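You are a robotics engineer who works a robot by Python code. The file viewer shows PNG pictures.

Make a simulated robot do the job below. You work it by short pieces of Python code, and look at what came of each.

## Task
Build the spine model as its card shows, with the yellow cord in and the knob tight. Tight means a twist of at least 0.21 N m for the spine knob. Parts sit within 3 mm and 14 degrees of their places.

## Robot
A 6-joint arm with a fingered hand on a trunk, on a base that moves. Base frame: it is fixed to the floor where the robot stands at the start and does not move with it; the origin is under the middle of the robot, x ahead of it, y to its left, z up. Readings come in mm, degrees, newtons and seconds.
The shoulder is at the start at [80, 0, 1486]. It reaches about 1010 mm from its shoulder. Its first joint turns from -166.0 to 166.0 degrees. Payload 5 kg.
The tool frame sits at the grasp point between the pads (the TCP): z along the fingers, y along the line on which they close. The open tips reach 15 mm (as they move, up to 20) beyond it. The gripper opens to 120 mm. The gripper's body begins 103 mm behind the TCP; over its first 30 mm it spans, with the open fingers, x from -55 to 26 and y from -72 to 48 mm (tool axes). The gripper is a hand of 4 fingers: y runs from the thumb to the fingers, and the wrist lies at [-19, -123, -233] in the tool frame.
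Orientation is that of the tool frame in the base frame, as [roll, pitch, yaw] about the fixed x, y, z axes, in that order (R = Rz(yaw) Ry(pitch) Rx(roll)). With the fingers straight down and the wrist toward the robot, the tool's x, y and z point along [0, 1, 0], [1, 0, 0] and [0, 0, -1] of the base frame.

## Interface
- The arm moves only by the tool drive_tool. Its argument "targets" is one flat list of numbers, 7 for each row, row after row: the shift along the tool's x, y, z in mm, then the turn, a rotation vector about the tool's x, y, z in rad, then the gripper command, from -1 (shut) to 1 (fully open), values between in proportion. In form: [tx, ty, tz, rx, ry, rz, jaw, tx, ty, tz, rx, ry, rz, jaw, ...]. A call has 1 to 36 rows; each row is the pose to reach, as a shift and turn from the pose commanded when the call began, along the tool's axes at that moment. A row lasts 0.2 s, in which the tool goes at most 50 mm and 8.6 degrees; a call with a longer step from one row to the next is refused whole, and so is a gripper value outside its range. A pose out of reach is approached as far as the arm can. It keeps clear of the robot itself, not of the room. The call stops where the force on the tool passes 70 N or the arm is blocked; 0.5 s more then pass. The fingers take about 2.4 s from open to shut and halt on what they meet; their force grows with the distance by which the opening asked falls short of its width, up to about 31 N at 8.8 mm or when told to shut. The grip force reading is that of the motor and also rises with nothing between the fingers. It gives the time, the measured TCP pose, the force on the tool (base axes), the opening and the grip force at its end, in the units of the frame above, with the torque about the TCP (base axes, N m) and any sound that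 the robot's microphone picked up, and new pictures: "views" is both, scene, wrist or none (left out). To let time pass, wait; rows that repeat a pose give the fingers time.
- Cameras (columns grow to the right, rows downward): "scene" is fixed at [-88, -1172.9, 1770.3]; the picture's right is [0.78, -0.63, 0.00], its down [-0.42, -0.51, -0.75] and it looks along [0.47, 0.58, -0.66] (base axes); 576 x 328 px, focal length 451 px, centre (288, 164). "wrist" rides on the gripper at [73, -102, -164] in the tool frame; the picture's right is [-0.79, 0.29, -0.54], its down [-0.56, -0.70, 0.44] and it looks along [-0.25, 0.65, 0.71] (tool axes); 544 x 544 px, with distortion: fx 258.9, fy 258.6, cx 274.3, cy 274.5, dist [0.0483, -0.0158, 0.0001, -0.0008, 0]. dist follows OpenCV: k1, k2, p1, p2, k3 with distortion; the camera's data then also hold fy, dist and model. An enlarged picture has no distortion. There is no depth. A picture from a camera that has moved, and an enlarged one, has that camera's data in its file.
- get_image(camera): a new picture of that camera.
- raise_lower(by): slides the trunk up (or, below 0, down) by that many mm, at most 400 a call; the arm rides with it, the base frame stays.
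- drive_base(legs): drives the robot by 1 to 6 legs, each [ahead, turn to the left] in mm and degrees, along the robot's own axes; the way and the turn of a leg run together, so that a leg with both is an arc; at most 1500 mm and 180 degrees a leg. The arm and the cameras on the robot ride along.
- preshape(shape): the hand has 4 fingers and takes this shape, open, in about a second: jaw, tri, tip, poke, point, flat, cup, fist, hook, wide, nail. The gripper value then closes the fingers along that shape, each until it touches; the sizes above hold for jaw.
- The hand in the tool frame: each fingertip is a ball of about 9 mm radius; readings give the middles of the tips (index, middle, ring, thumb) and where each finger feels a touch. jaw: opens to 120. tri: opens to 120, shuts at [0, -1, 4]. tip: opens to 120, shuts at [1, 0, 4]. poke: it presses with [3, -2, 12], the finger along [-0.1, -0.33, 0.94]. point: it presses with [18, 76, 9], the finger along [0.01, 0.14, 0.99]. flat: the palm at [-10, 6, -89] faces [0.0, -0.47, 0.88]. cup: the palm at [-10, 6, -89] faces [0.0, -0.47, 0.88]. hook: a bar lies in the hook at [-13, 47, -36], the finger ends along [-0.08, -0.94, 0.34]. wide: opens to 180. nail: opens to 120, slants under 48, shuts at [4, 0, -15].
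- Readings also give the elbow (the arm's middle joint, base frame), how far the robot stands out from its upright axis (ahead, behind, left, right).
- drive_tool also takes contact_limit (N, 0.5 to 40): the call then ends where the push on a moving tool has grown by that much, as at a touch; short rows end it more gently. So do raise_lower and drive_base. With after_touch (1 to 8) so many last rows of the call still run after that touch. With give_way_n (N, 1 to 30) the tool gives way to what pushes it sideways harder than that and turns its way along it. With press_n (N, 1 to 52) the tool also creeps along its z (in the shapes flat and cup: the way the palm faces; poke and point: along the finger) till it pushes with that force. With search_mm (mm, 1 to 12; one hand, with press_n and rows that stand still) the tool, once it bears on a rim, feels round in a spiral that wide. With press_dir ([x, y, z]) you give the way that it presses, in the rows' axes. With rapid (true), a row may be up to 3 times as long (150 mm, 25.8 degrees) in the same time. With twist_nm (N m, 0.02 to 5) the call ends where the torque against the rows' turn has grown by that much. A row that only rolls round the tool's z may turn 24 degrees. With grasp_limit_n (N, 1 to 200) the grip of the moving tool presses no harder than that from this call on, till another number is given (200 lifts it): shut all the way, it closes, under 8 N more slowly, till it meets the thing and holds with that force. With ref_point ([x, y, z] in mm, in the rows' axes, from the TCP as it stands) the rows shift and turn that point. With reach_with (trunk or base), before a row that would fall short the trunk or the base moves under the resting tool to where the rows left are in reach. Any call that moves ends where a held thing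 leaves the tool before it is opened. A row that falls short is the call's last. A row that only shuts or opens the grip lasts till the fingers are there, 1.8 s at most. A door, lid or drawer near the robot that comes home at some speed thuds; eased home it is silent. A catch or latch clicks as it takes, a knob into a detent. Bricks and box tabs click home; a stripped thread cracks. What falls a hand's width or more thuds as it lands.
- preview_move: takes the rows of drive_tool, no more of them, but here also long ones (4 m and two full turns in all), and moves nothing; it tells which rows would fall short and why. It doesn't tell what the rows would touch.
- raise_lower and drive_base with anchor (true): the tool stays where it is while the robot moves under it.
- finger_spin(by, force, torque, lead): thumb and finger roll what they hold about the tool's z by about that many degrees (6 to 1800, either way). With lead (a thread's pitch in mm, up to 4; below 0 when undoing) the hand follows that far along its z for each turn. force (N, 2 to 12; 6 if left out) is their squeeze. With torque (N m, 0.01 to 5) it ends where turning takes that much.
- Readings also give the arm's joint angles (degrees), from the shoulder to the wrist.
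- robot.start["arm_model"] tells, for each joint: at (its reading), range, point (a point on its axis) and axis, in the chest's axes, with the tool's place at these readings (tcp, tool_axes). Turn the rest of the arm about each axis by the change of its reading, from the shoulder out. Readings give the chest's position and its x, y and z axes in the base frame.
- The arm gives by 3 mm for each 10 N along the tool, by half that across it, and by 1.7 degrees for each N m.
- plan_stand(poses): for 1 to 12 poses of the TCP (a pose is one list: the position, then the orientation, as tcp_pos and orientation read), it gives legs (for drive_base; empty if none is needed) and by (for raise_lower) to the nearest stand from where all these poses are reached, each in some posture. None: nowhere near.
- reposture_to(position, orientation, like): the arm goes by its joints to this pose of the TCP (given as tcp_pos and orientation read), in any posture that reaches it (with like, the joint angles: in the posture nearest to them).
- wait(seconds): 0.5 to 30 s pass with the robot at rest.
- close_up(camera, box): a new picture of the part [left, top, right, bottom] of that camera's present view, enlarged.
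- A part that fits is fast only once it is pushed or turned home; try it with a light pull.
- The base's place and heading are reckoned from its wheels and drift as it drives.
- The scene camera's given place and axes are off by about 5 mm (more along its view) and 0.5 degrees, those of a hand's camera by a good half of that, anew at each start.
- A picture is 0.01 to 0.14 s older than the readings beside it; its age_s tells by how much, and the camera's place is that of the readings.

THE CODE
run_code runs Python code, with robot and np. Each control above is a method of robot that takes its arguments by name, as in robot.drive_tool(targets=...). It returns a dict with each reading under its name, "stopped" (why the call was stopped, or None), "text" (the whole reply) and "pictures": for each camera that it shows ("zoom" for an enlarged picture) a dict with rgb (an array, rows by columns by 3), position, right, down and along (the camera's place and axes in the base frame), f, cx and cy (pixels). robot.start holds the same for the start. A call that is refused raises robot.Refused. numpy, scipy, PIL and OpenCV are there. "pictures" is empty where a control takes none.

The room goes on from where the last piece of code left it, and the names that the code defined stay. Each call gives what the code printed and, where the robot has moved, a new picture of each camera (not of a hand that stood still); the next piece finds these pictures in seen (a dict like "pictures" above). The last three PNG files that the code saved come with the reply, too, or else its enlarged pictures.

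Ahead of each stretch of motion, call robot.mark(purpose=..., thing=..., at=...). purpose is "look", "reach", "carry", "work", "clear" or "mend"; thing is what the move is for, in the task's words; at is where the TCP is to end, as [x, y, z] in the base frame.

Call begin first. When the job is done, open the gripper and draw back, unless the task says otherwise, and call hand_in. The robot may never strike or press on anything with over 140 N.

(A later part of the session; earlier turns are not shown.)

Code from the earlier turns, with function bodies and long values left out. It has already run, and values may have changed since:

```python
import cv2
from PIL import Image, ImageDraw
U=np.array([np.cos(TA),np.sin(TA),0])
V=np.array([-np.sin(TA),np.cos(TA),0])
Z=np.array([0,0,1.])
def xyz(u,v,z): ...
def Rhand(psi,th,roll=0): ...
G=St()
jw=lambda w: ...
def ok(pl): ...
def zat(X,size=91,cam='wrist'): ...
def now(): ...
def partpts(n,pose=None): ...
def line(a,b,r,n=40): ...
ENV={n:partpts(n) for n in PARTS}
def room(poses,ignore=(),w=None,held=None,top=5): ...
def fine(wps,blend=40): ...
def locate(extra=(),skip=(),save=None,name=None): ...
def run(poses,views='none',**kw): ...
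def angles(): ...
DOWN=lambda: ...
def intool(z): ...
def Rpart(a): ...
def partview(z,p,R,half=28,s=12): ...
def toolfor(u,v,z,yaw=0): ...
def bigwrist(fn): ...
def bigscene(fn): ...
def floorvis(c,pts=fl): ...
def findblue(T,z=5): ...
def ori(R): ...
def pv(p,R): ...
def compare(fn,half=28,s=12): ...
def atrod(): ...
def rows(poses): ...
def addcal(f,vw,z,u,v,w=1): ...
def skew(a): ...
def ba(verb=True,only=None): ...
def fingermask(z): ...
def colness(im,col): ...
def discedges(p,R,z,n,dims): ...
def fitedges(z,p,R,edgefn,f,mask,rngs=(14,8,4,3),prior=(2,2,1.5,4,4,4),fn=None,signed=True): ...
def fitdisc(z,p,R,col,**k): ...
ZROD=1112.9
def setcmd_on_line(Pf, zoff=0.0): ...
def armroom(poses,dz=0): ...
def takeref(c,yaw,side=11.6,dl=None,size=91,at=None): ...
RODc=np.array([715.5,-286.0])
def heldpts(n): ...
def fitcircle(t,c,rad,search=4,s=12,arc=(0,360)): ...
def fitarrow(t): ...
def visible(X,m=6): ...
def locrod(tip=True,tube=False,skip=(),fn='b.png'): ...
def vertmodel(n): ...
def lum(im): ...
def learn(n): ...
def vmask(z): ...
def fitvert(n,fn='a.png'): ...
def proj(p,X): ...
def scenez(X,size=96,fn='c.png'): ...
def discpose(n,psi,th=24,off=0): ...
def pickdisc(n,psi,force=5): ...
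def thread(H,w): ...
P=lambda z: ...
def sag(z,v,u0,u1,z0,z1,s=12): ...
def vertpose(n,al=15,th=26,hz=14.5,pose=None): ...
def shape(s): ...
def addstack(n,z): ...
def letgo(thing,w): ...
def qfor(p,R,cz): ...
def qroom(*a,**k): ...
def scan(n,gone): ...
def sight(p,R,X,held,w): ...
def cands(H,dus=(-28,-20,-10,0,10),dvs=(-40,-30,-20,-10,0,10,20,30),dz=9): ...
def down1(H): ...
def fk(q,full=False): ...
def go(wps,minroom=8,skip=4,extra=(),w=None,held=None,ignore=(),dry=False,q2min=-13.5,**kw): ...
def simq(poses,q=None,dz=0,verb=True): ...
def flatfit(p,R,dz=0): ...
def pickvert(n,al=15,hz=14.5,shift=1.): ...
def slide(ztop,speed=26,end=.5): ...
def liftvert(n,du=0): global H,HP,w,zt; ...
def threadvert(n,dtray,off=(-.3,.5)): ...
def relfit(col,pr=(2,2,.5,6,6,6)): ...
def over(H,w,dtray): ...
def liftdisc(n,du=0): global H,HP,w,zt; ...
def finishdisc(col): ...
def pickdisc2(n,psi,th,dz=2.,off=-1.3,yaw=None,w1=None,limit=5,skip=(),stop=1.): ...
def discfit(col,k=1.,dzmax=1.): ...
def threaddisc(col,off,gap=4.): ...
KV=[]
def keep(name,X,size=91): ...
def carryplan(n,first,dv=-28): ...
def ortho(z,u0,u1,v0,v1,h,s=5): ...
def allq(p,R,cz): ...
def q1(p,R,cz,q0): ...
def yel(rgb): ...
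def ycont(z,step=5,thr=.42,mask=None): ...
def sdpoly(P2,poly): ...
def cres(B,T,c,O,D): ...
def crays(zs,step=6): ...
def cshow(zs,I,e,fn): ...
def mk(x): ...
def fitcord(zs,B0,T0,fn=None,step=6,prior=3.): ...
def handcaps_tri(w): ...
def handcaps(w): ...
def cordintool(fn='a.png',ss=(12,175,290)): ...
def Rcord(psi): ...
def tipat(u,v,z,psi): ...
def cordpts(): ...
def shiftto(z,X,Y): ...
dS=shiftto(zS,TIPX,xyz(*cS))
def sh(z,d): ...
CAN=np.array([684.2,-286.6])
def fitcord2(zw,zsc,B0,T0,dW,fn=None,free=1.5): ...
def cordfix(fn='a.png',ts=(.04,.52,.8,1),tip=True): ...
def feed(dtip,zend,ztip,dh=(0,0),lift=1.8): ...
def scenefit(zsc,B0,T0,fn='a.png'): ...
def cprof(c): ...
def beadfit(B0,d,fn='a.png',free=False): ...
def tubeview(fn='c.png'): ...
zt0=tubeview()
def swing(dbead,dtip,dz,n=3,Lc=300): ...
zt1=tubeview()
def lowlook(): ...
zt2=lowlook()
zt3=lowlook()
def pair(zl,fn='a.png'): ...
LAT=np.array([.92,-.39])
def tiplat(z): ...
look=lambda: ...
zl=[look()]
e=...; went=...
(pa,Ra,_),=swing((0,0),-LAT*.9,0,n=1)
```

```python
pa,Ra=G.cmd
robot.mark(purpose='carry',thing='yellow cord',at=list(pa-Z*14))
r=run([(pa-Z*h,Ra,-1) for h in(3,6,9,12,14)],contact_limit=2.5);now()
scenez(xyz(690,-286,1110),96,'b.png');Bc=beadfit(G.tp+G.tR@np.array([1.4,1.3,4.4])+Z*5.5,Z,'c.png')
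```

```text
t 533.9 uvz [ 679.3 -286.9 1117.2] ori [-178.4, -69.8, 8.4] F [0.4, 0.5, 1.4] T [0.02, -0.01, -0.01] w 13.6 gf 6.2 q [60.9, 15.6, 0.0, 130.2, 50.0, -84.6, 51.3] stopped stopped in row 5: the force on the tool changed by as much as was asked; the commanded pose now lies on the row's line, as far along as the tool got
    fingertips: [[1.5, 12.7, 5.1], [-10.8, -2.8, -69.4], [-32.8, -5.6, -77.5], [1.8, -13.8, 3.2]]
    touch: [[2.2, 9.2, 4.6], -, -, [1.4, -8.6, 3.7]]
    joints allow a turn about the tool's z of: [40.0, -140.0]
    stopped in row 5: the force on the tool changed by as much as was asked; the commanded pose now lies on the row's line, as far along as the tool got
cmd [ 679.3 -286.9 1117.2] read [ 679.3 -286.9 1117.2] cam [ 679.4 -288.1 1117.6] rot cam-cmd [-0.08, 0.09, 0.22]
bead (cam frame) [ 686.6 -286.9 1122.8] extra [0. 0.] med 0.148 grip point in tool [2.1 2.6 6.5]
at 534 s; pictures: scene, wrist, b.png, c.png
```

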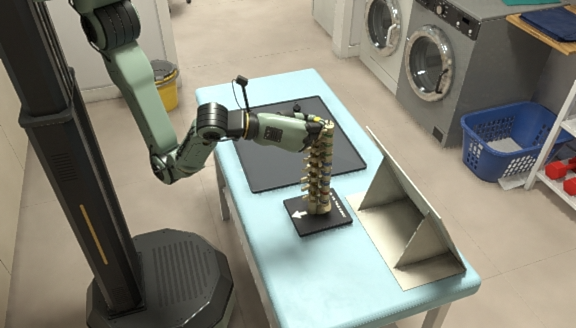

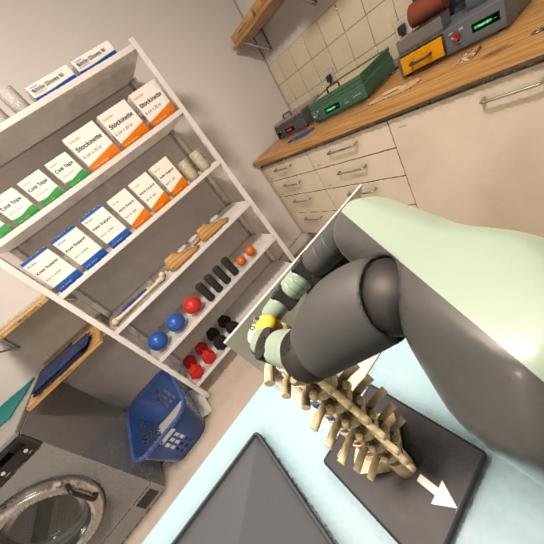

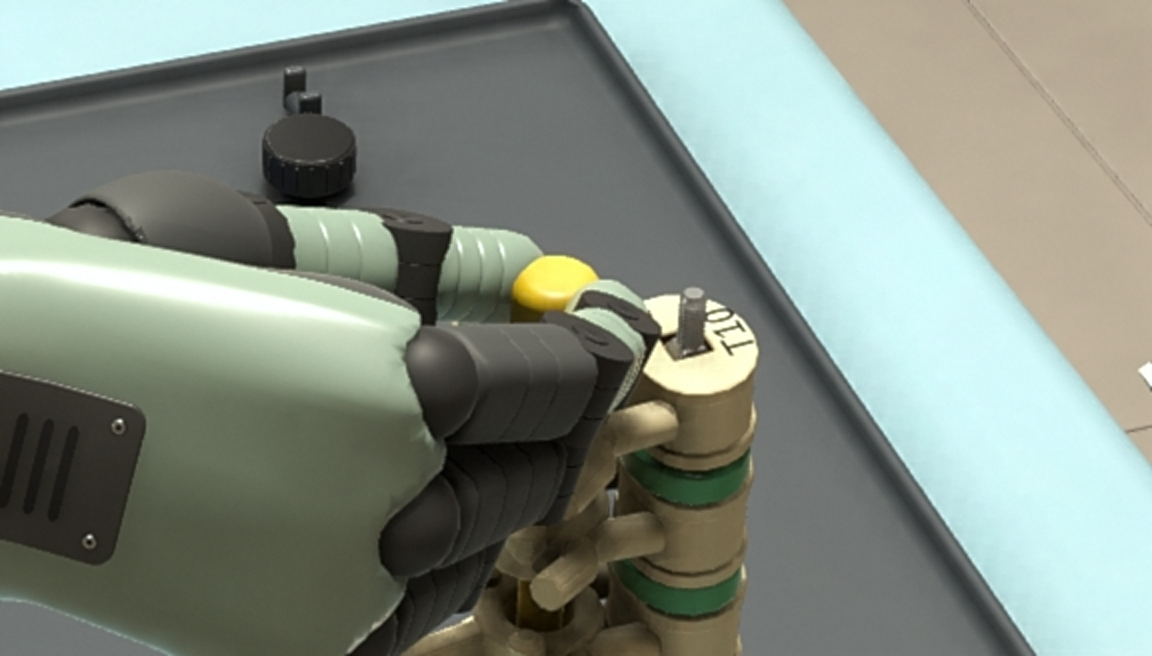

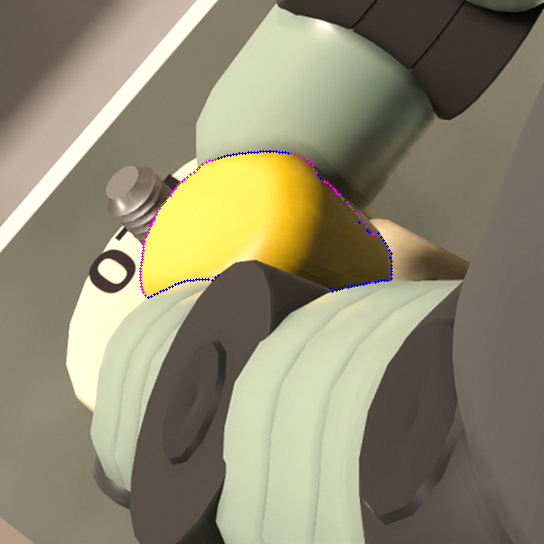

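```python
pa,Ra=G.cmd
robot.mark(purpose='clear',thing='yellow cord',at=list(pa+Z*35))
run([(pa,Ra,jw(36))]*2,grasp_limit_n=200);now()
Bc=beadfit(xyz(685,-286.5,1123),Z,'c.png')
zsc=[zat(xyz(684,-286,1110),96,'scene'),zat(xyz(684,-286,1000),96,'scene'),zat(xyz(684,-286,890),96,'scene')]
x,lat=scenefit(zsc,xyz(*CAN,1123.5),xyz(*CAN,816),'b.png')
zr=zat(xyz(*RODc,1107),24);Image.fromarray(np.hstack([zr['rgb'],zat(xyz(*RODc,1107),60)['rgb']])).save('a.png')
KN=xyz(817.4,235.2,795.2)
ENV['cord']=np.array([[*xyz(*CAN,1123.5-s),5.] for s in np.arange(16,40,2.)]+[[*xyz(*CAN,1123.5-s),9.4] for s in(7,9)])
RK=Rhand(60,0);pk=KN-Z*6.2-RK@np.array([.5,-.6,4.])
wps=[(pa+Z*24-U*4,Ra,jw(42),12),(xyz(700,-190,1150),Rhand(34,64),jw(46),70),(xyz(790,110,980),Rhand(50,27),jw(50),90),(pk+Z*70-V*8,Rhand(59,3),jw(52),30),(pk+Z*24,RK,jw(52))]
go(wps,minroom=3,skip=0,dry=True)
```

```text
t 535.6 uvz [ 679.6 -287.  1116.8] ori [-178.4, -69.8, 8.4] F [0.7, 0.5, -0.3] T [0.03, -0.01, 0.01] w 39.1 gf 0.0 q [60.9, 15.6, 0.0, 130.2, 50.0, -84.5, 51.2] stopped None
    mean force: [0.0, -0.2, 0.48]
    fingertips: [[1.3, 26.7, 4.1], [-11.0, -4.3, -57.0], [-32.7, -7.8, -66.2], [0.4, -28.6, 2.9]]
    joints allow a turn about the tool's z of: [40.0, -140.0]
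cmd [ 679.3 -286.9 1117.2] read [ 679.6 -287.  1116.8] cam [ 679.7 -288.1 1117.1] rot cam-cmd [-0.09, 0.11, 0.22]
bead (cam frame) [ 682.8 -287.1 1125.9] extra [0. 0.] med 0.082 grip point in tool [4.1 0.6 1.8]
lat [ 9.2 -3.9  0. ] bead, tip shift to the right, up, dr [0.5, 1.34, 1.15, -0.04] n 305 inl 172
rows 19 ikerr 0.0001 maxstep 8.8 min [ -28.9   12.7    0.    91.9  -31.  -101.4   48.7] max [ 61.4  23.2   0.  145.2  50.2 -86.   58.6] end [-28.9  22.9   0.   91.9 -31.  -92.9  51. ]
arm room [('rim', (107, 18)), ('forks', (157, 18)), ('stack', (187, 3))]
room [('cord', (0.4, 'ring', 6)), ('stack', (18.2, 'index', 0)), ('rod', (18.3, 'index', 0)), ('knob', (19.5, 'thumb', 57)), ('forks', (32.2, 'thumb', 57))]
NOT RUN: too near
at 536 s; pictures: scene, wrist, c.png, b.png, a.png
```

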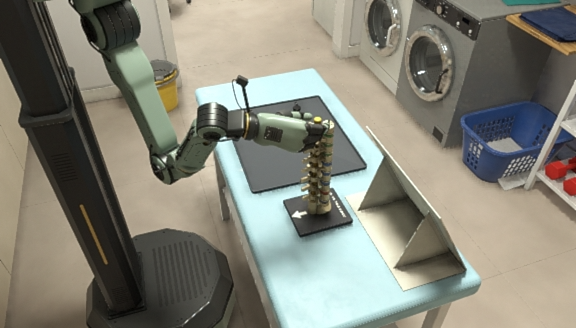

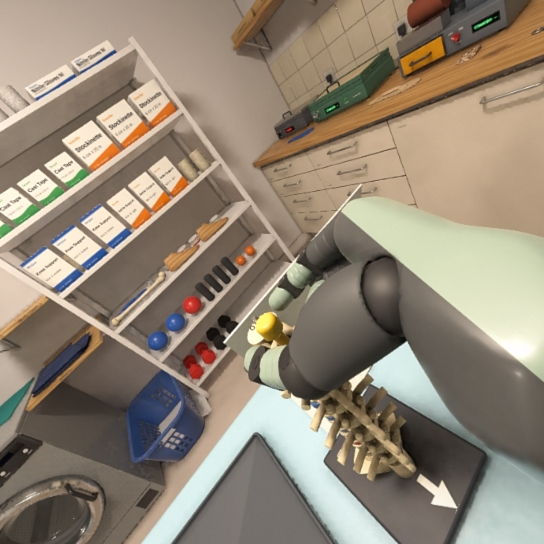

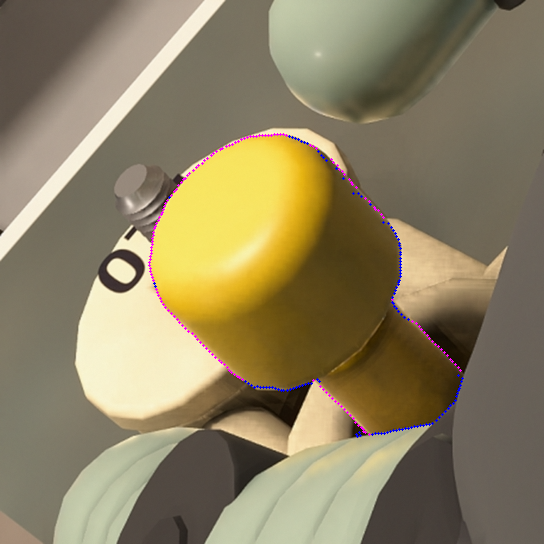

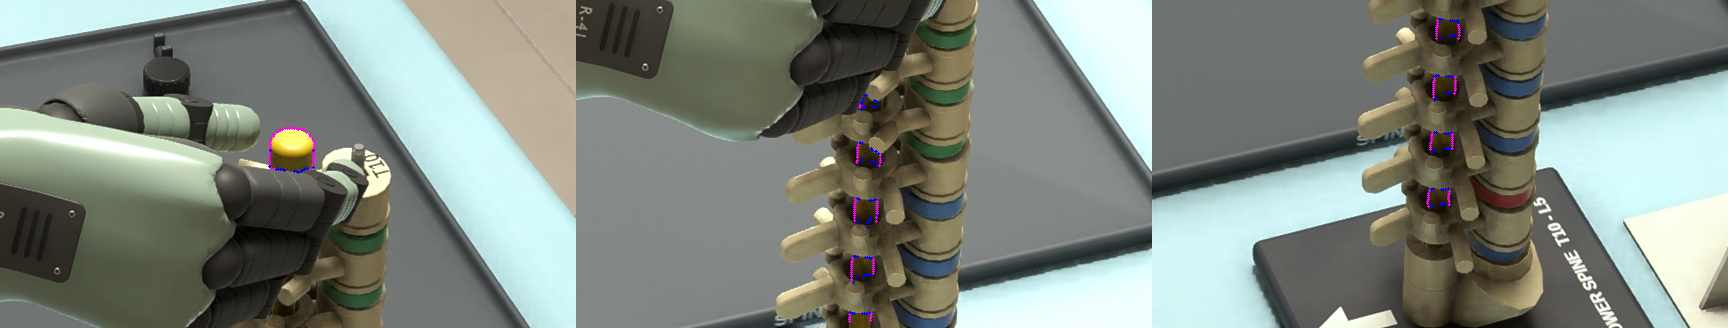

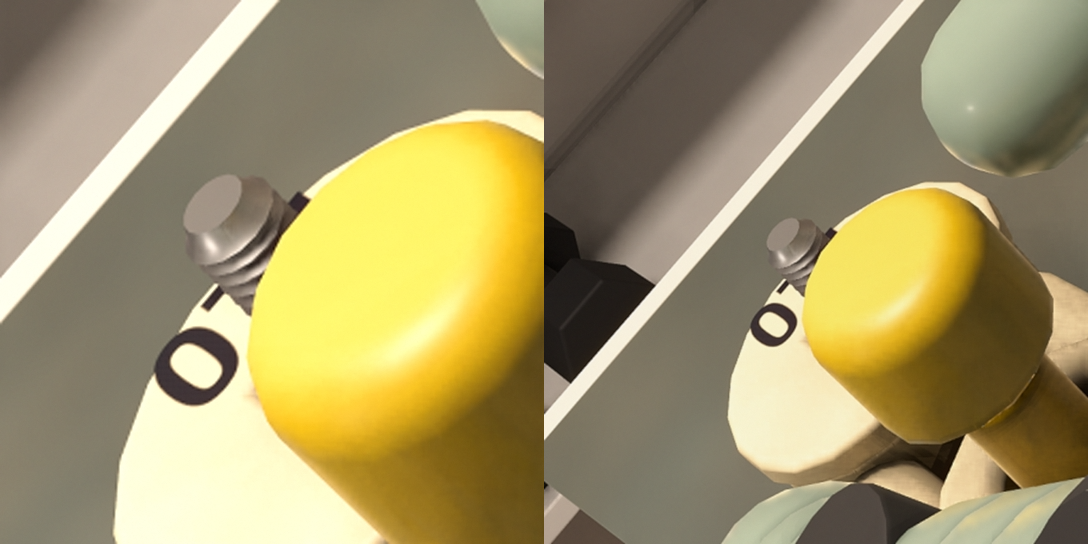

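```python
cW,im2=fitcircle(zr,(*RODc,ZROD),2.05);print(cW)
az=zr['position']-xyz(*cW);az[2]=0;az/=np.linalg.norm(az);sd=np.cross(Z,az)
hs=np.arange(0,-9,-.04);an=np.radians(np.arange(-80,81,1.))
X=xyz(*cW)+hs[:,None,None]*Z+3*(np.cos(an)[None,:,None]*az+np.sin(an)[None,:,None]*sd)
q=proj(zr,X.reshape(-1,3)).reshape(len(hs),len(an),2).astype(np.float32)-.5;im=cv2.remap(zr['rgb'],q[...,0],q[...,1],cv2.INTER_CUBIC);im=cv2.resize(im,None,fx=3,fy=3)
for k in range(9): cv2.line(im,(0,k*75),(20,k*75),(255,0,255),1)
Image.fromarray(im).save('a.png')
ENV['cord']=np.array([[*xyz(*CAN,1124.7-s),5.] for s in np.arange(16,40,2.)]+[[*xyz(*CAN,1124.7-s),9.4] for s in(7,9)])
wps=[(pa+Z*46,Rhand(30,68),jw(42),18),(xyz(745,-180,1165),Rhand(40,62),jw(46),70),(xyz(815,110,980),Rhand(52,27),jw(50),90),(pk+Z*70-V*8,Rhand(59,3),jw(52),30),(pk+Z*24,RK,jw(52))]
go(wps,minroom=3,skip=0,dry=True)
```

```text
[ 715.6 -286.7 1112.9]
rows 20 ikerr 0.0001 maxstep 7.8 min [ -28.9   17.     0.    91.9  -31.  -100.9   48.1] max [ 61.1  23.8   0.  138.5  49.7 -86.2  57.9] end [-28.9  22.9   0.   91.9 -31.  -92.9  51. ]
arm room [('rim', (107, 19)), ('stack', (150, 5)), ('forks', (157, 19))]
room [('cord', (7.3, 'index', 0)), ('rod', (17.6, 'index', 0)), ('stack', (17.8, 'ring', 0)), ('knob', (19.5, 'thumb', 60)), ('forks', (32.2, 'thumb', 60))]
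dry ok
at 536 s; pictures: scene, wrist, a.png
```

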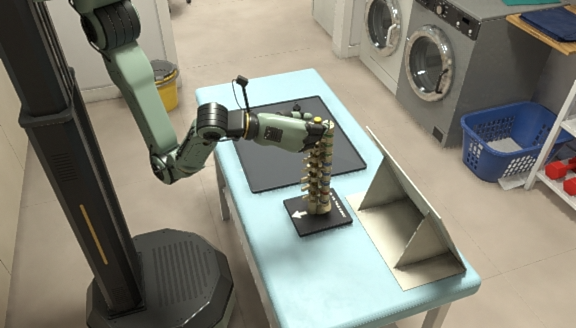

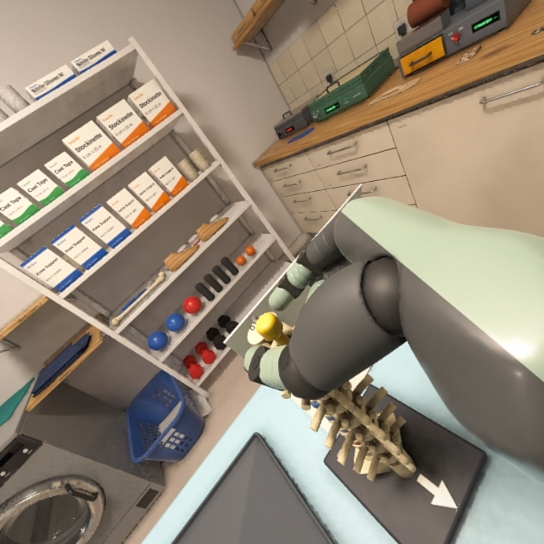

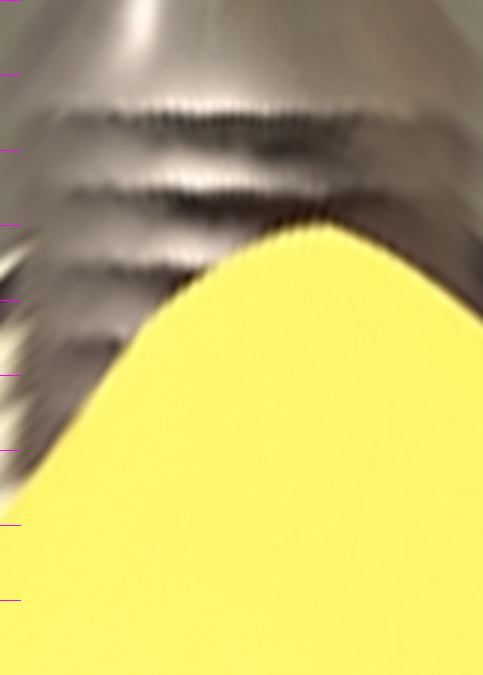

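```python
robot.mark(purpose='reach',thing='black knob',at=list(pk+Z*24))
if go(wps,minroom=3,skip=0):
    now();G.zk=zat(KN-Z*6,91);Image.fromarray(cv2.resize((255*(G.zk['rgb']/255.)**.7).astype(np.uint8),None,fx=2,fy=2,interpolation=cv2.INTER_CUBIC)).save('a.png')
    scenez(xyz(690,-286,1080),96,'b.png');scenez(xyz(690,-286,900),130,'c.png')
```

```text
rows 20 ikerr 0.0001 maxstep 7.8 min [ -28.9   17.     0.    91.9  -31.  -100.9   48.1] max [ 61.1  23.8   0.  138.5  49.7 -86.2  57.9] end [-28.9  22.9   0.   91.9 -31.  -92.9  51. ]
arm room [('rim', (107, 19)), ('stack', (150, 5)), ('forks', (157, 19))]
room [('cord', (7.3, 'index', 0)), ('rod', (17.6, 'index', 0)), ('stack', (17.8, 'ring', 0)), ('knob', (19.5, 'thumb', 60)), ('forks', (32.2, 'thumb', 60))]
t 540.1 uvz [817.8 236.2 815. ] ori [179.9, -0.1, 39.7] F [0.9, -0.2, 0.7] T [0.03, -0.01, -0.01] w 52.6 gf 0.1 q [-29.0, 23.1, 0.0, 91.4, -31.1, -92.6, 51.2] stopped None
    fingertips: [[-0.4, 33.9, 4.8], [-10.7, -5.0, -55.5], [-32.7, -7.8, -66.2], [-0.1, -36.1, 2.6]]
    joints allow a turn about the tool's z of: [50.0, -170.0]
cmd [817.7 234.5 817. ] read [817.8 236.2 815. ] cam [818.7 234.  816. ] rot cam-cmd [-0.14, -0.18, 0.05]
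at 540 s; pictures: scene, wrist, a.png, b.png, c.png
```

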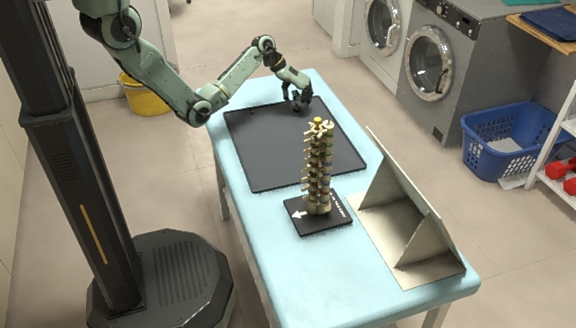

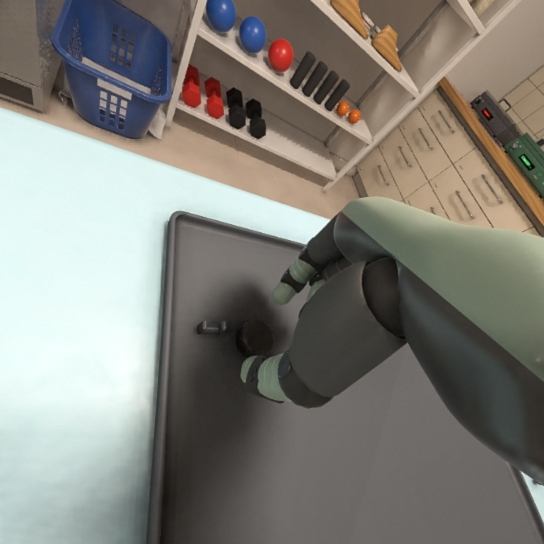

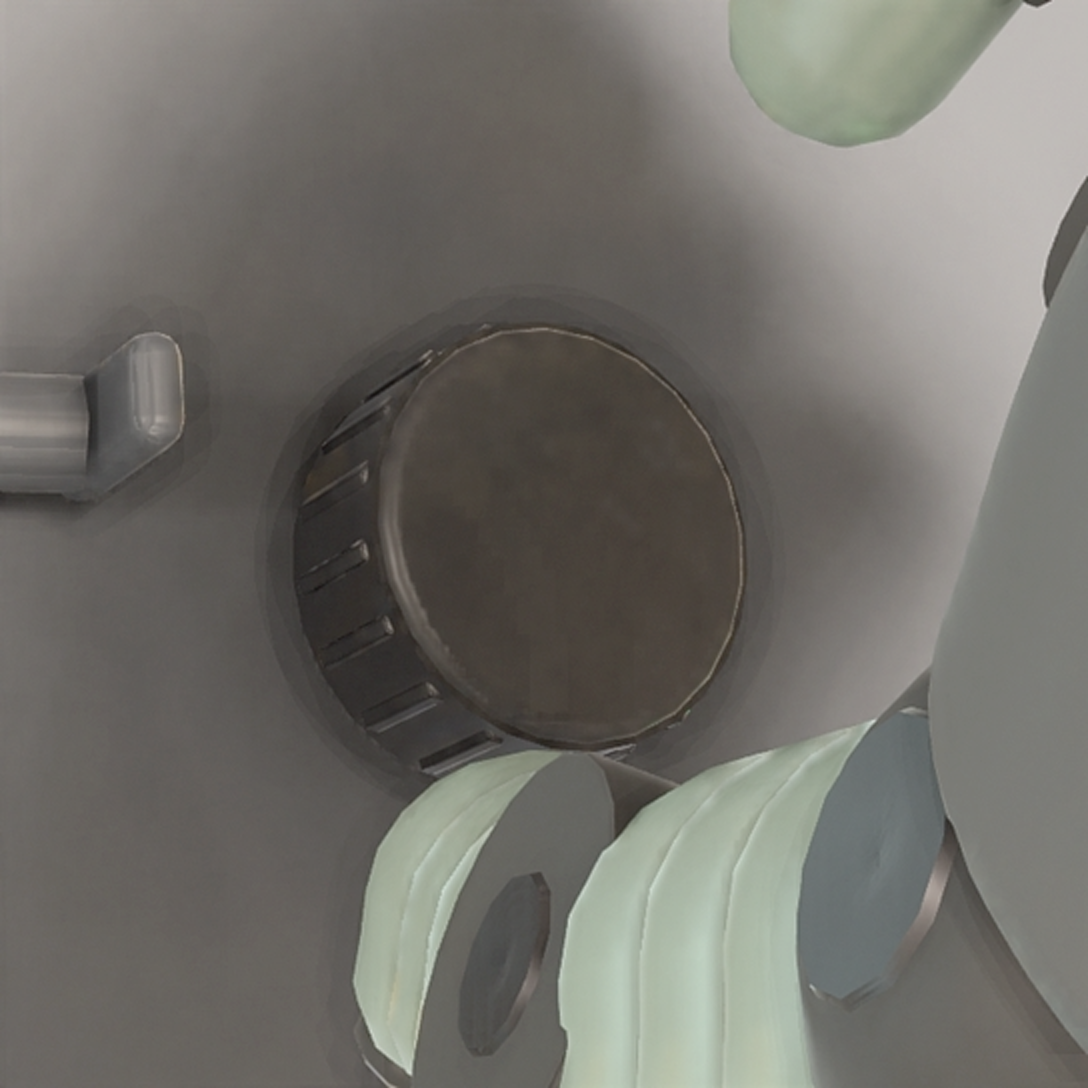

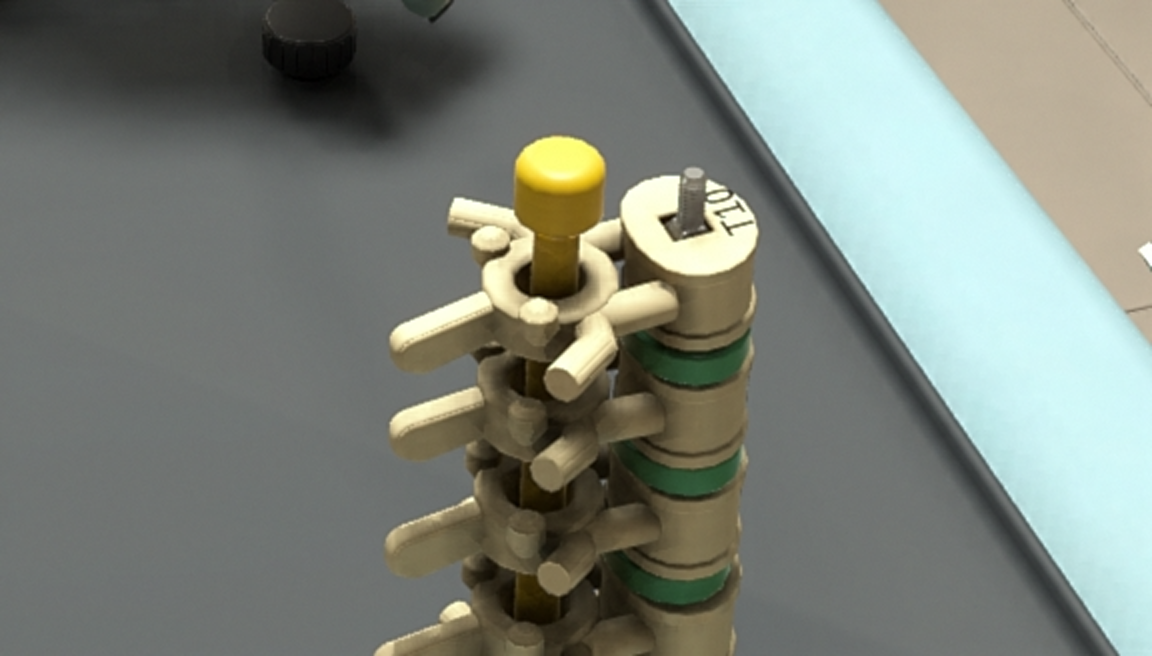

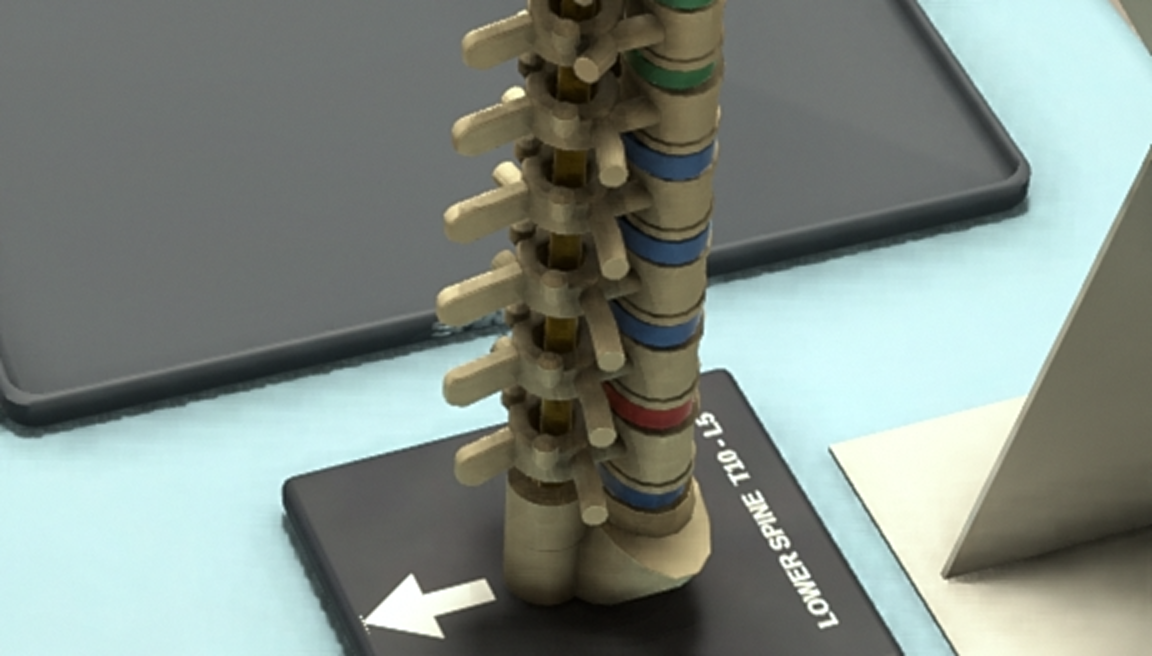

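```python
def kortho(z,c,h,half=24,s=14,g=.6,rs=(14.2,)):
    uu,vv=np.meshgrid(np.arange(-half,half,1/s)+c[0],np.arange(half,-half,-1/s)+c[1])
    X=uu.reshape(-1,1)*U+vv.reshape(-1,1)*V+h*Z;q=proj(z,X).reshape(*uu.shape,2).astype(np.float32)-.5
    im=cv2.remap(z['rgb'],q[...,0],q[...,1],cv2.INTER_CUBIC);im=(255*np.clip(im/max(np.percentile(im,70)*1.3,60),0,1)**g).astype(np.uint8)
    for r_ in rs:
        for a in np.radians(np.arange(0,360,6)): cv2.circle(im,(int((half+r_*np.cos(a))*s),int((half-r_*np.sin(a))*s)),1,(255,0,255),-1)
    return im
Image.fromarray(np.vstack([np.hstack([kortho(z,(817.4,235.2),h) for z in(G.zk,KV[0][1])]) for h in(794.5,782.6)])).save('a.png')
```

```text
at 540 s; pictures: a.png
```

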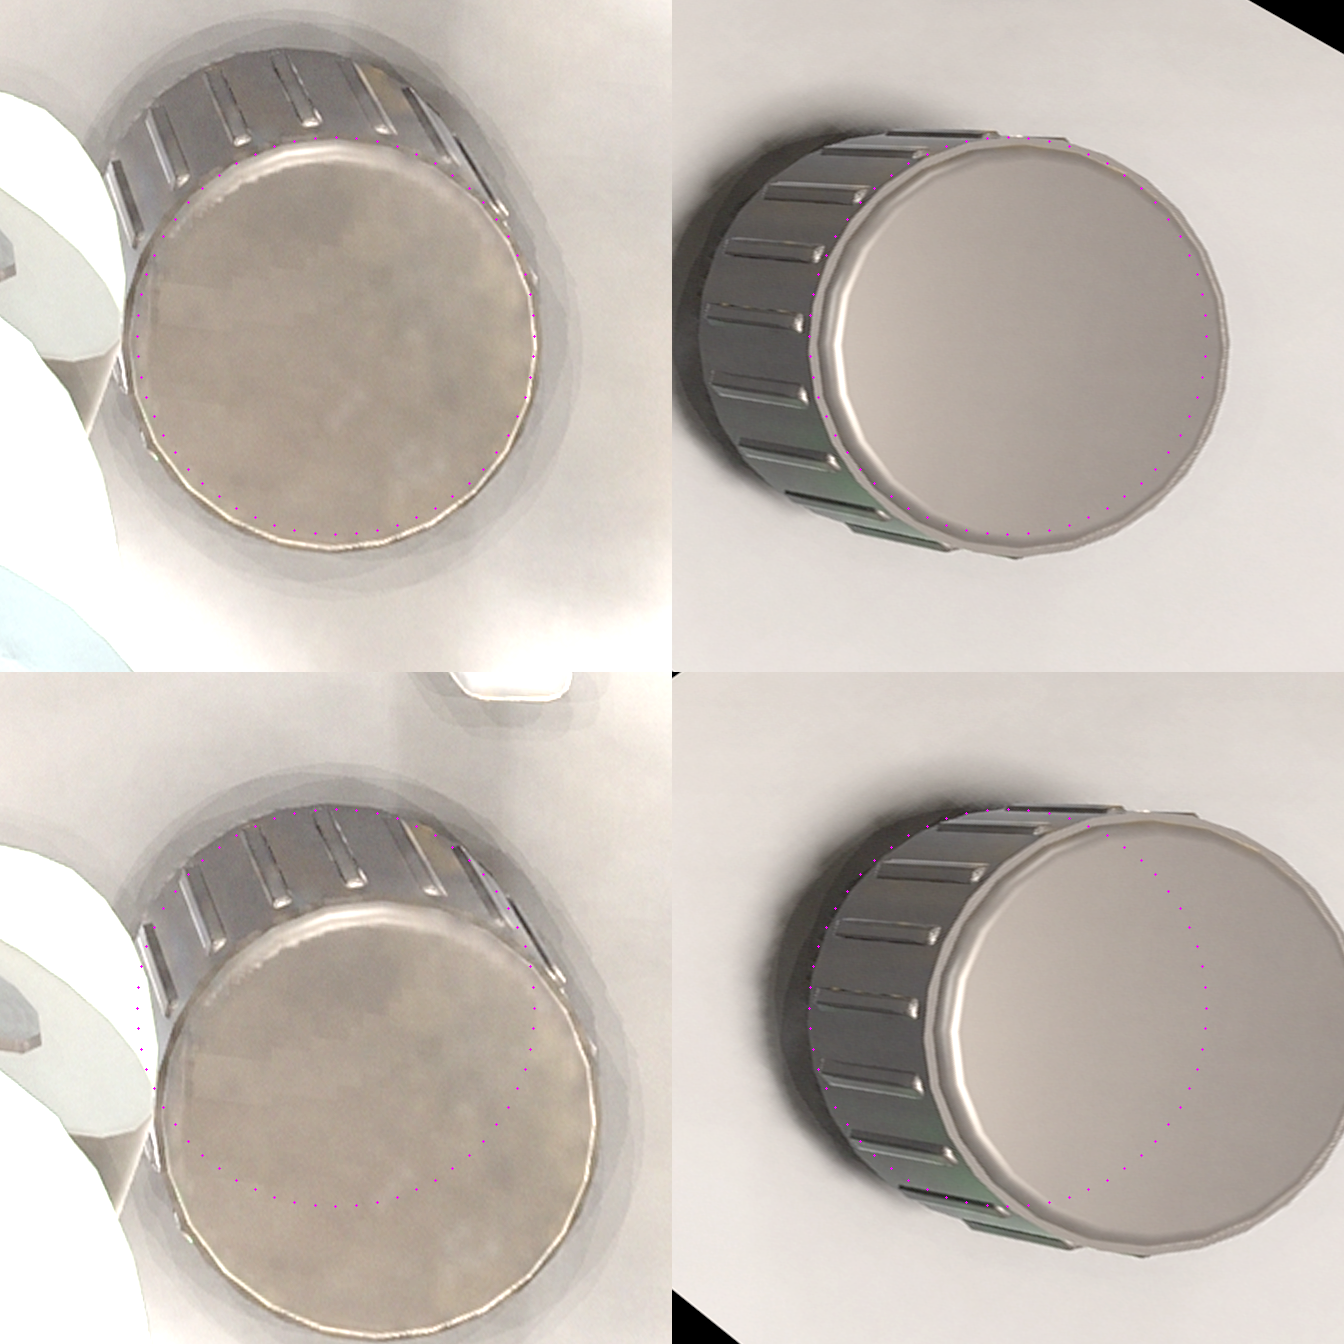

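```python
KN=xyz(817.1,234.4,794.2)
ENV['knob']=np.array([[*(KN+U*11*np.cos(a)+V*11*np.sin(a)-Z*h),4.] for a in np.radians(np.arange(0,360,15)) for h in(3.5,8)])
G.cmd=(G.tp.copy(),G.tR.copy());pk=KN-Z*6-RK@np.array([0,-.6,4.]);h0=(G.tp-pk)[2]
pl=[(pk+Z*h0*k+(G.tp-pk-Z*h0)*max(0,k-.4),RK,jw(w_)) for k,w_ in((.8,48),(.52,44),(.27,40),(.09,40),(0,40))]
robot.mark(purpose='reach',thing='black knob',at=list(pk))
def knobE(p,R,z):
    cam=R.T@(z['position']-p);a0=np.arctan2(cam[1],cam[0]);E=[]
    for a in np.radians(np.arange(0,360,4)):
        n=np.array([np.cos(a),np.sin(a),0]);T=np.array([-n[1],n[0],0]);c=np.cos(a-a0)
        if c<-.12: E.append((n*14.92,T,1))
        if c>.3: E.append((n*14.92-Z*12,T,1))
    return E
def knobfit(p,R,fn='a.png',prior=(2,2,1.5,3,3,.01),rngs=(16,9,5,3)):
    z=zat(G.tp+G.tR@(p-R@Z*5),80);z=intool(z);f=np.log(lum(z['rgb'])*(1 if lum(z['rgb']).max()>5 else 255)+12) if False else np.log(z['rgb'].astype(float).mean(2)+10)
    m=(z['rgb'][...,1].astype(int)-z['rgb'][...,2]>9)&(z['rgb'][...,1].astype(int)-z['rgb'][...,0]>4);m=cv2.dilate(cv2.morphologyEx(m.astype(np.uint8),cv2.MORPH_OPEN,np.ones((5,5),np.uint8)),np.ones((19,19),np.uint8))
    p,R,im=fitedges(z,p,R,lambda p,R:knobE(p,R,z),f,m,rngs=rngs,prior=prior)
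    Image.fromarray((255*(im/255.)**.7).astype(np.uint8)).save(fn);print('knob top in tool',p,'axis',np.round(np.degrees(R[:2,2]),1));return p,R
if room(pl)>2.5 and ok(pl):
    run(pl);now();kp,kR=knobfit(G.tR.T@(KN-pk),G.tR.T@Rpart(0),'a.png',prior=(2,2,1,.3,.3,.01))
```

```text
room [('knob', (3.4, 'thumb', 3)), ('forks', (21.9, 'thumb', 3)), ('rim', (40.7, 'thumb', 4))]
t 541.5 uvz [818.1 234.7 792.3] ori [-179.8, 0.1, 39.7] F [0.1, 0.0, 0.8] T [0.0, -0.01, 0.0] w 39.0 gf 0.0 q [-28.8, 22.4, 0.0, 88.6, -30.7, -89.9, 52.7] stopped None
    fingertips: [[0.1, 29.0, 4.7], [-10.9, -3.7, -54.8], [-33.5, -8.0, -65.3], [0.0, -30.0, 4.3]]
    touch: [[4.2, 31.8, 16.6], -, -, -]
    joints allow a turn about the tool's z of: [90.0, -170.0]
cmd [817.6 234.1 792.2] read [818.1 234.7 792.3] cam [818.1 235.1 793.1] rot cam-cmd [0.05, 0.44, -0.0]
  fit shift [1.64, -0.64, -1.84] turn [-3.8, -0.1, 0.0] n 58 med px 0.45
knob top in tool [ 0.3  1.1 -0.2] axis [ 3.1 -2.3]
at 542 s; pictures: scene, wrist, a.png
```

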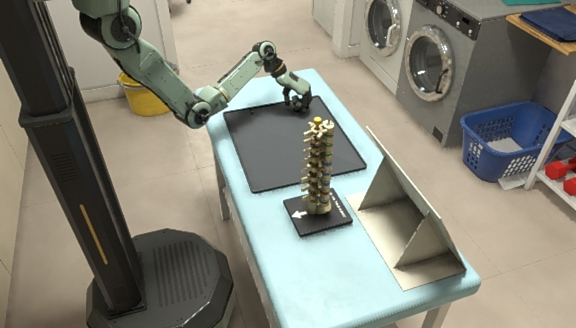

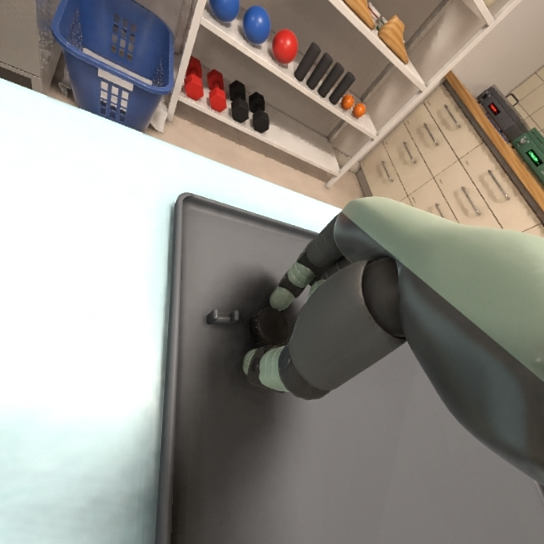

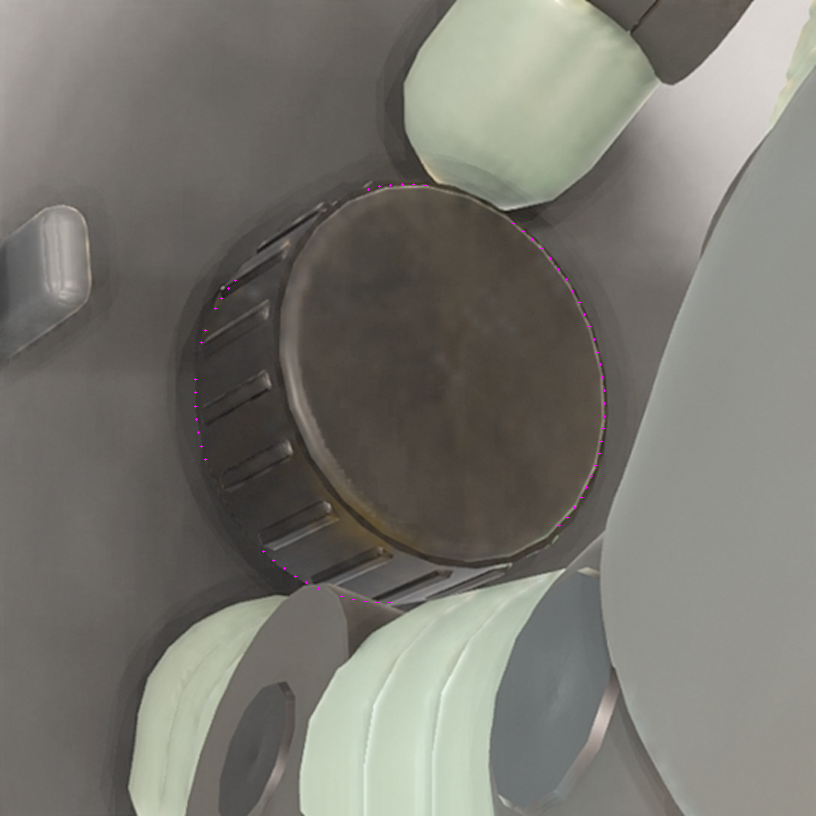

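```python
def knobcirc(zt_,c0,fn='a.png',R=None):
    z=intool(zat(G.tp+G.tR@np.array([c0[0],c0[1],zt_+4]),80));G.zkn=z;s=16;half=22;R=np.eye(3) if R is None else R
    xx,yy=np.meshgrid(np.arange(-half,half,1/s),np.arange(half,-half,-1/s));X=np.array([c0[0],c0[1],zt_])+np.stack([xx,yy,0*xx],-1).reshape(-1,3)@R.T
    q=proj(z,X).reshape(*xx.shape,2).astype(np.float32)-.5;im=cv2.remap(z['rgb'],q[...,0],q[...,1],cv2.INTER_CUBIC);im=(255*np.clip(im/max(np.percentile(im,55)*1.5,60),0,1)**.7).astype(np.uint8)
    for a in np.radians(np.arange(0,360,6)): cv2.circle(im,(int((half+14.92*np.cos(a))*s),int((half-14.92*np.sin(a))*s)),1,(255,0,255),-1)
    Image.fromarray(im).save(fn);return im
knobcirc(-1.8,(1.,0.));
```

```text
at 542 s; pictures: a.png
```

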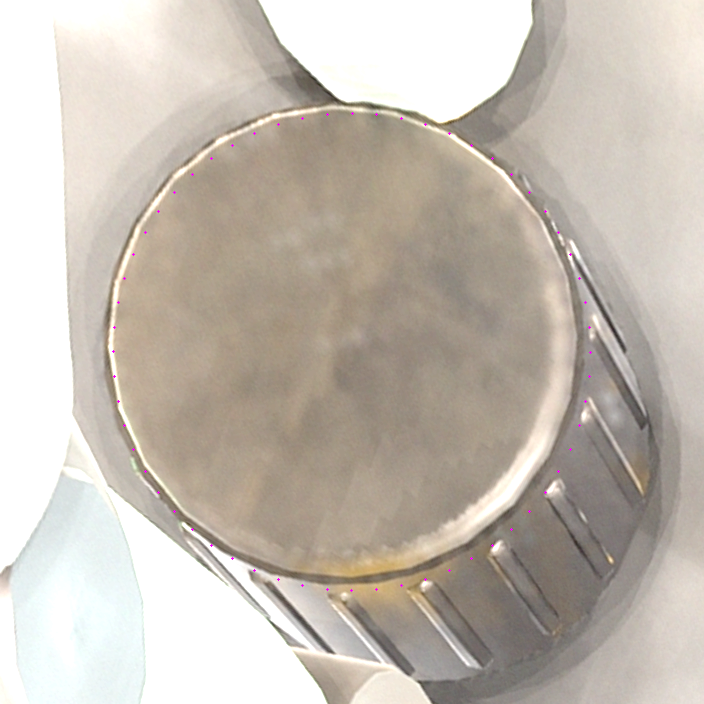

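```python
pa,Ra=G.cmd;pb=pa+Ra@np.array([.8,.6,0])+Z*.4
r=run([(pb,Ra,jw(35)),(pb,Ra,-1),(pb,Ra,-1)],grasp_limit_n=7);now();angles();im0=knobcirc(-2.1,(0.,-.4),'b.png')
if all(t is not None for t in np.array(G.r['touch'],dtype=object)[[0,3]]) and 25<G.r['width']<32:
    ENV.pop('knob');robot.mark(purpose='carry',thing='black knob',at=list(xyz(*RODc,1128)))
    run([(pb+Z*h,Ra,-1) for h in(5,15,28,36)]);now();angles();im1=knobcirc(-2.1,(0.,-.4),'b.png');Image.fromarray(np.hstack([im0,im1])).save('a.png');scenez(G.tp,60,'b.png')
```

```text
t 543.0 uvz [817.2 234.7 791.9] ori [-179.8, 0.1, 39.7] F [-0.6, 0.4, 0.1] T [-0.01, 0.0, -0.01] w 28.8 gf 7.0 q [-28.9, 22.3, 0.0, 88.7, -30.7, -90.0, 52.8] stopped None
    mean force: [0.36, 0.06, 0.54]
    fingertips: [[0.9, 21.9, 4.7], [-10.2, -4.6, -65.4], [-33.1, -7.2, -73.0], [0.0, -21.5, 2.6]]
    touch: [[-0.7, 14.5, 5.2], -, -, [1.5, -14.9, 3.0]]
    joints allow a turn about the tool's z of: [90.0, -170.0]
cmd [818.5 234.5 792.6] read [817.2 234.7 791.9] cam [818.2 233.5 792.6] rot cam-cmd [0.0, 0.28, 0.06]
index normal down deg 3.6 len 7.6 contact rel tcp [12.2 -7.9 -5.2]
thumb normal down deg 3.6 len 6.8 contact rel tcp [-12.2   8.7  -3. ]
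t 544.2 uvz [818.2 234.6 828.2] ori [-179.8, 0.0, 39.8] F [-0.4, -0.1, -0.1] T [0.01, -0.02, 0.02] w 26.5 gf 7.1 q [-28.8, 23.9, 0.0, 92.7, -30.8, -94.6, 49.9] stopped None
    fingertips: [[0.9, 21.9, 4.7], [-10.4, -2.8, -69.4], [-32.9, -6.4, -77.9], [0.0, -21.5, 2.6]]
    touch: [[-0.6, 15.0, 5.1], -, -, [0.6, -14.7, 2.7]]
    joints allow a turn about the tool's z of: [50.0, -180.0]
cmd [818.5 234.5 828.6] read [818.2 234.6 828.2] cam [817.2 234.3 829.8] rot cam-cmd [0.13, 0.35, 0.03]
index normal down deg 3.0 len 7.1 contact rel tcp [12.7 -8.  -5.2]
thumb normal down deg 1.0 len 6.8 contact rel tcp [-12.5   7.9  -2.6]
at 544 s; pictures: scene, wrist, a.png, b.png
```

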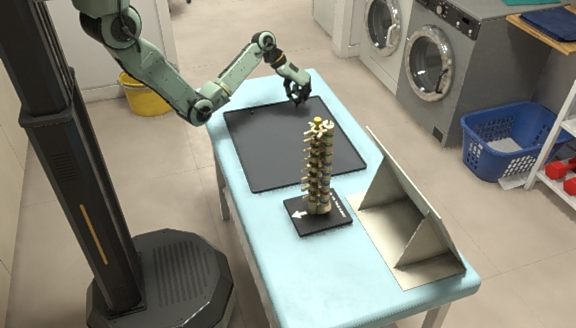

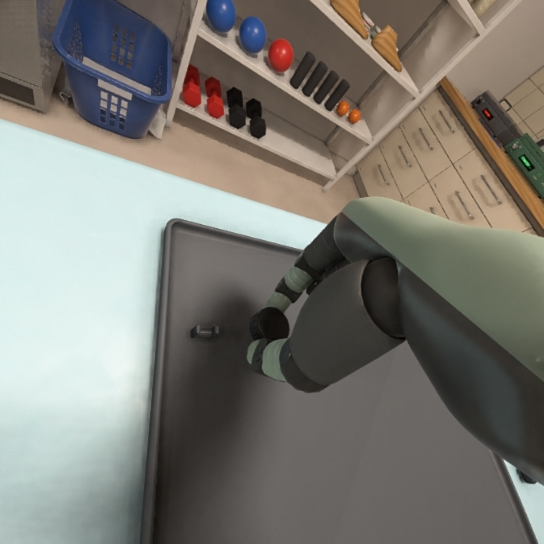

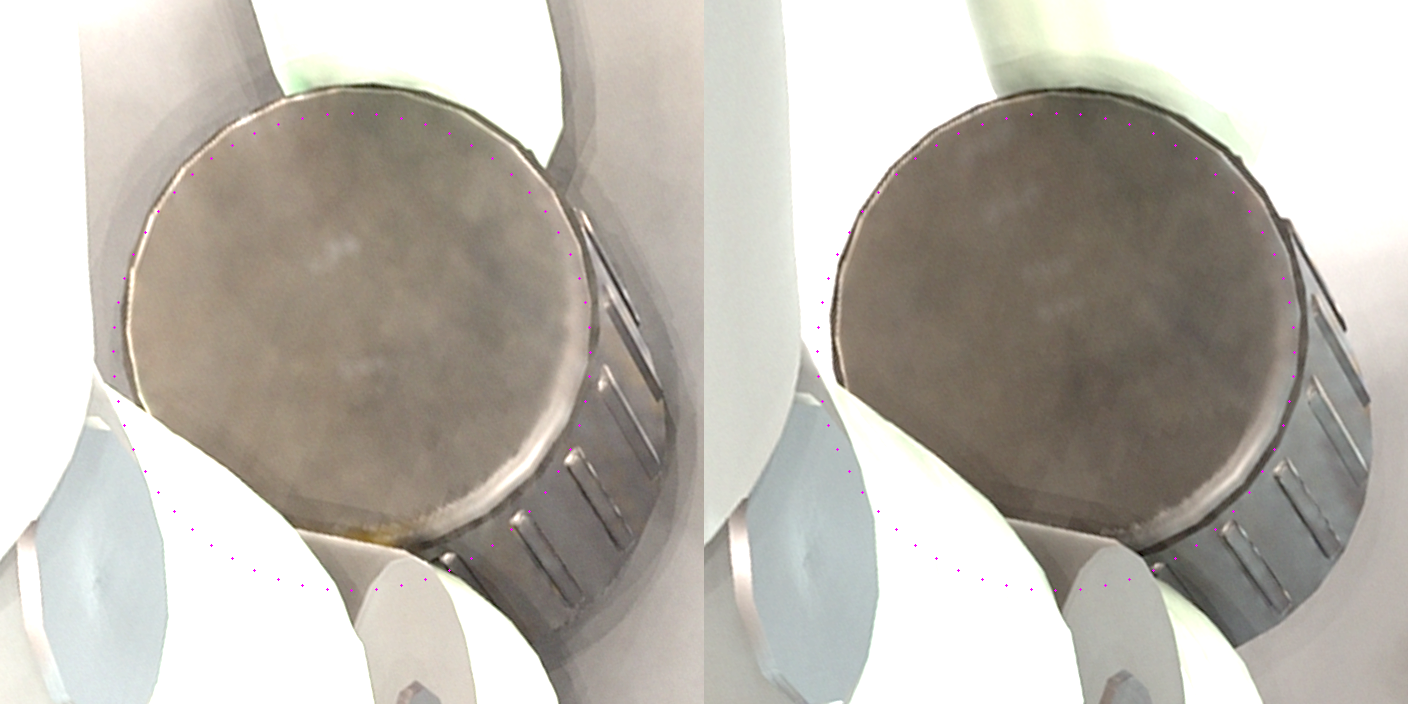

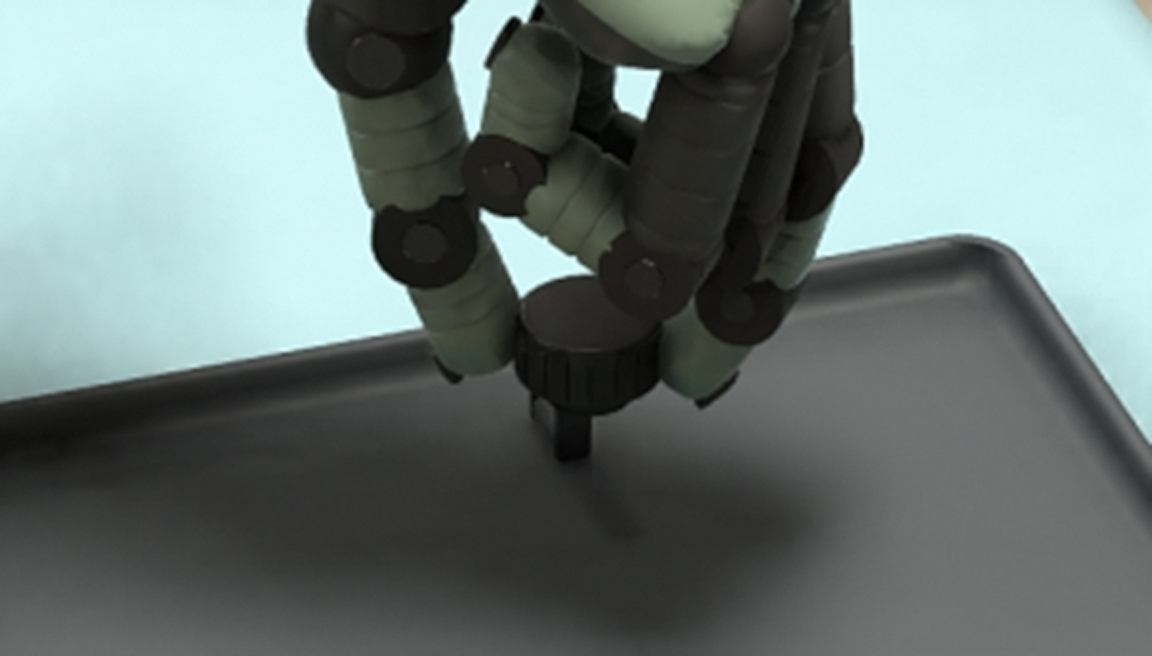

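```python
for ps in(20,10,5,0,-10,-20,-30):
    print(ps,[(z,q1(xyz(*RODc,z),Rhand(ps,0),1555,[23,23,0,103,-35,-106,51])) for z in(1114,1130,1155,1175)])
KH=np.array([[11*np.cos(a),11*np.sin(a),z,4.2] for a in np.radians(np.arange(0,360,20)) for z in(2,6)]+[[0,0,9,7.]])
print(G.r['trunk travel left (down, up)'])
```

```text
20 [(1114, [18, 108, -96]), (1130, [19, 110, -99]), (1155, [21, 111, -102]), (1175, [23, 113, -105])]
10 [(1114, [19, 106, -100]), (1130, [21, 107, -102]), (1155, [22, 109, -105]), (1175, [24, 110, -108])]
5 [(1114, [20, 104, -102]), (1130, [22, 105, -104]), (1155, [23, 107, -107]), (1175, [25, 108, -110])]
0 [(1114, [22, 102, -104]), (1130, [23, 104, -106]), (1155, [24, 105, -109]), (1175, [26, 107, -111])]
-10 [(1114, [24, 98, -109]), (1130, [25, 100, -110]), (1155, [27, 101, -113]), (1175, None)]
-20 [(1114, [27, 94, -113]), (1130, [28, 95, -115]), (1155, None), (1175, None)]
-30 [(1114, None), (1130, None), (1155, None), (1175, None)]
[-581.0, 259.0]
at 544 s; pictures: none, as the robot has not moved
```

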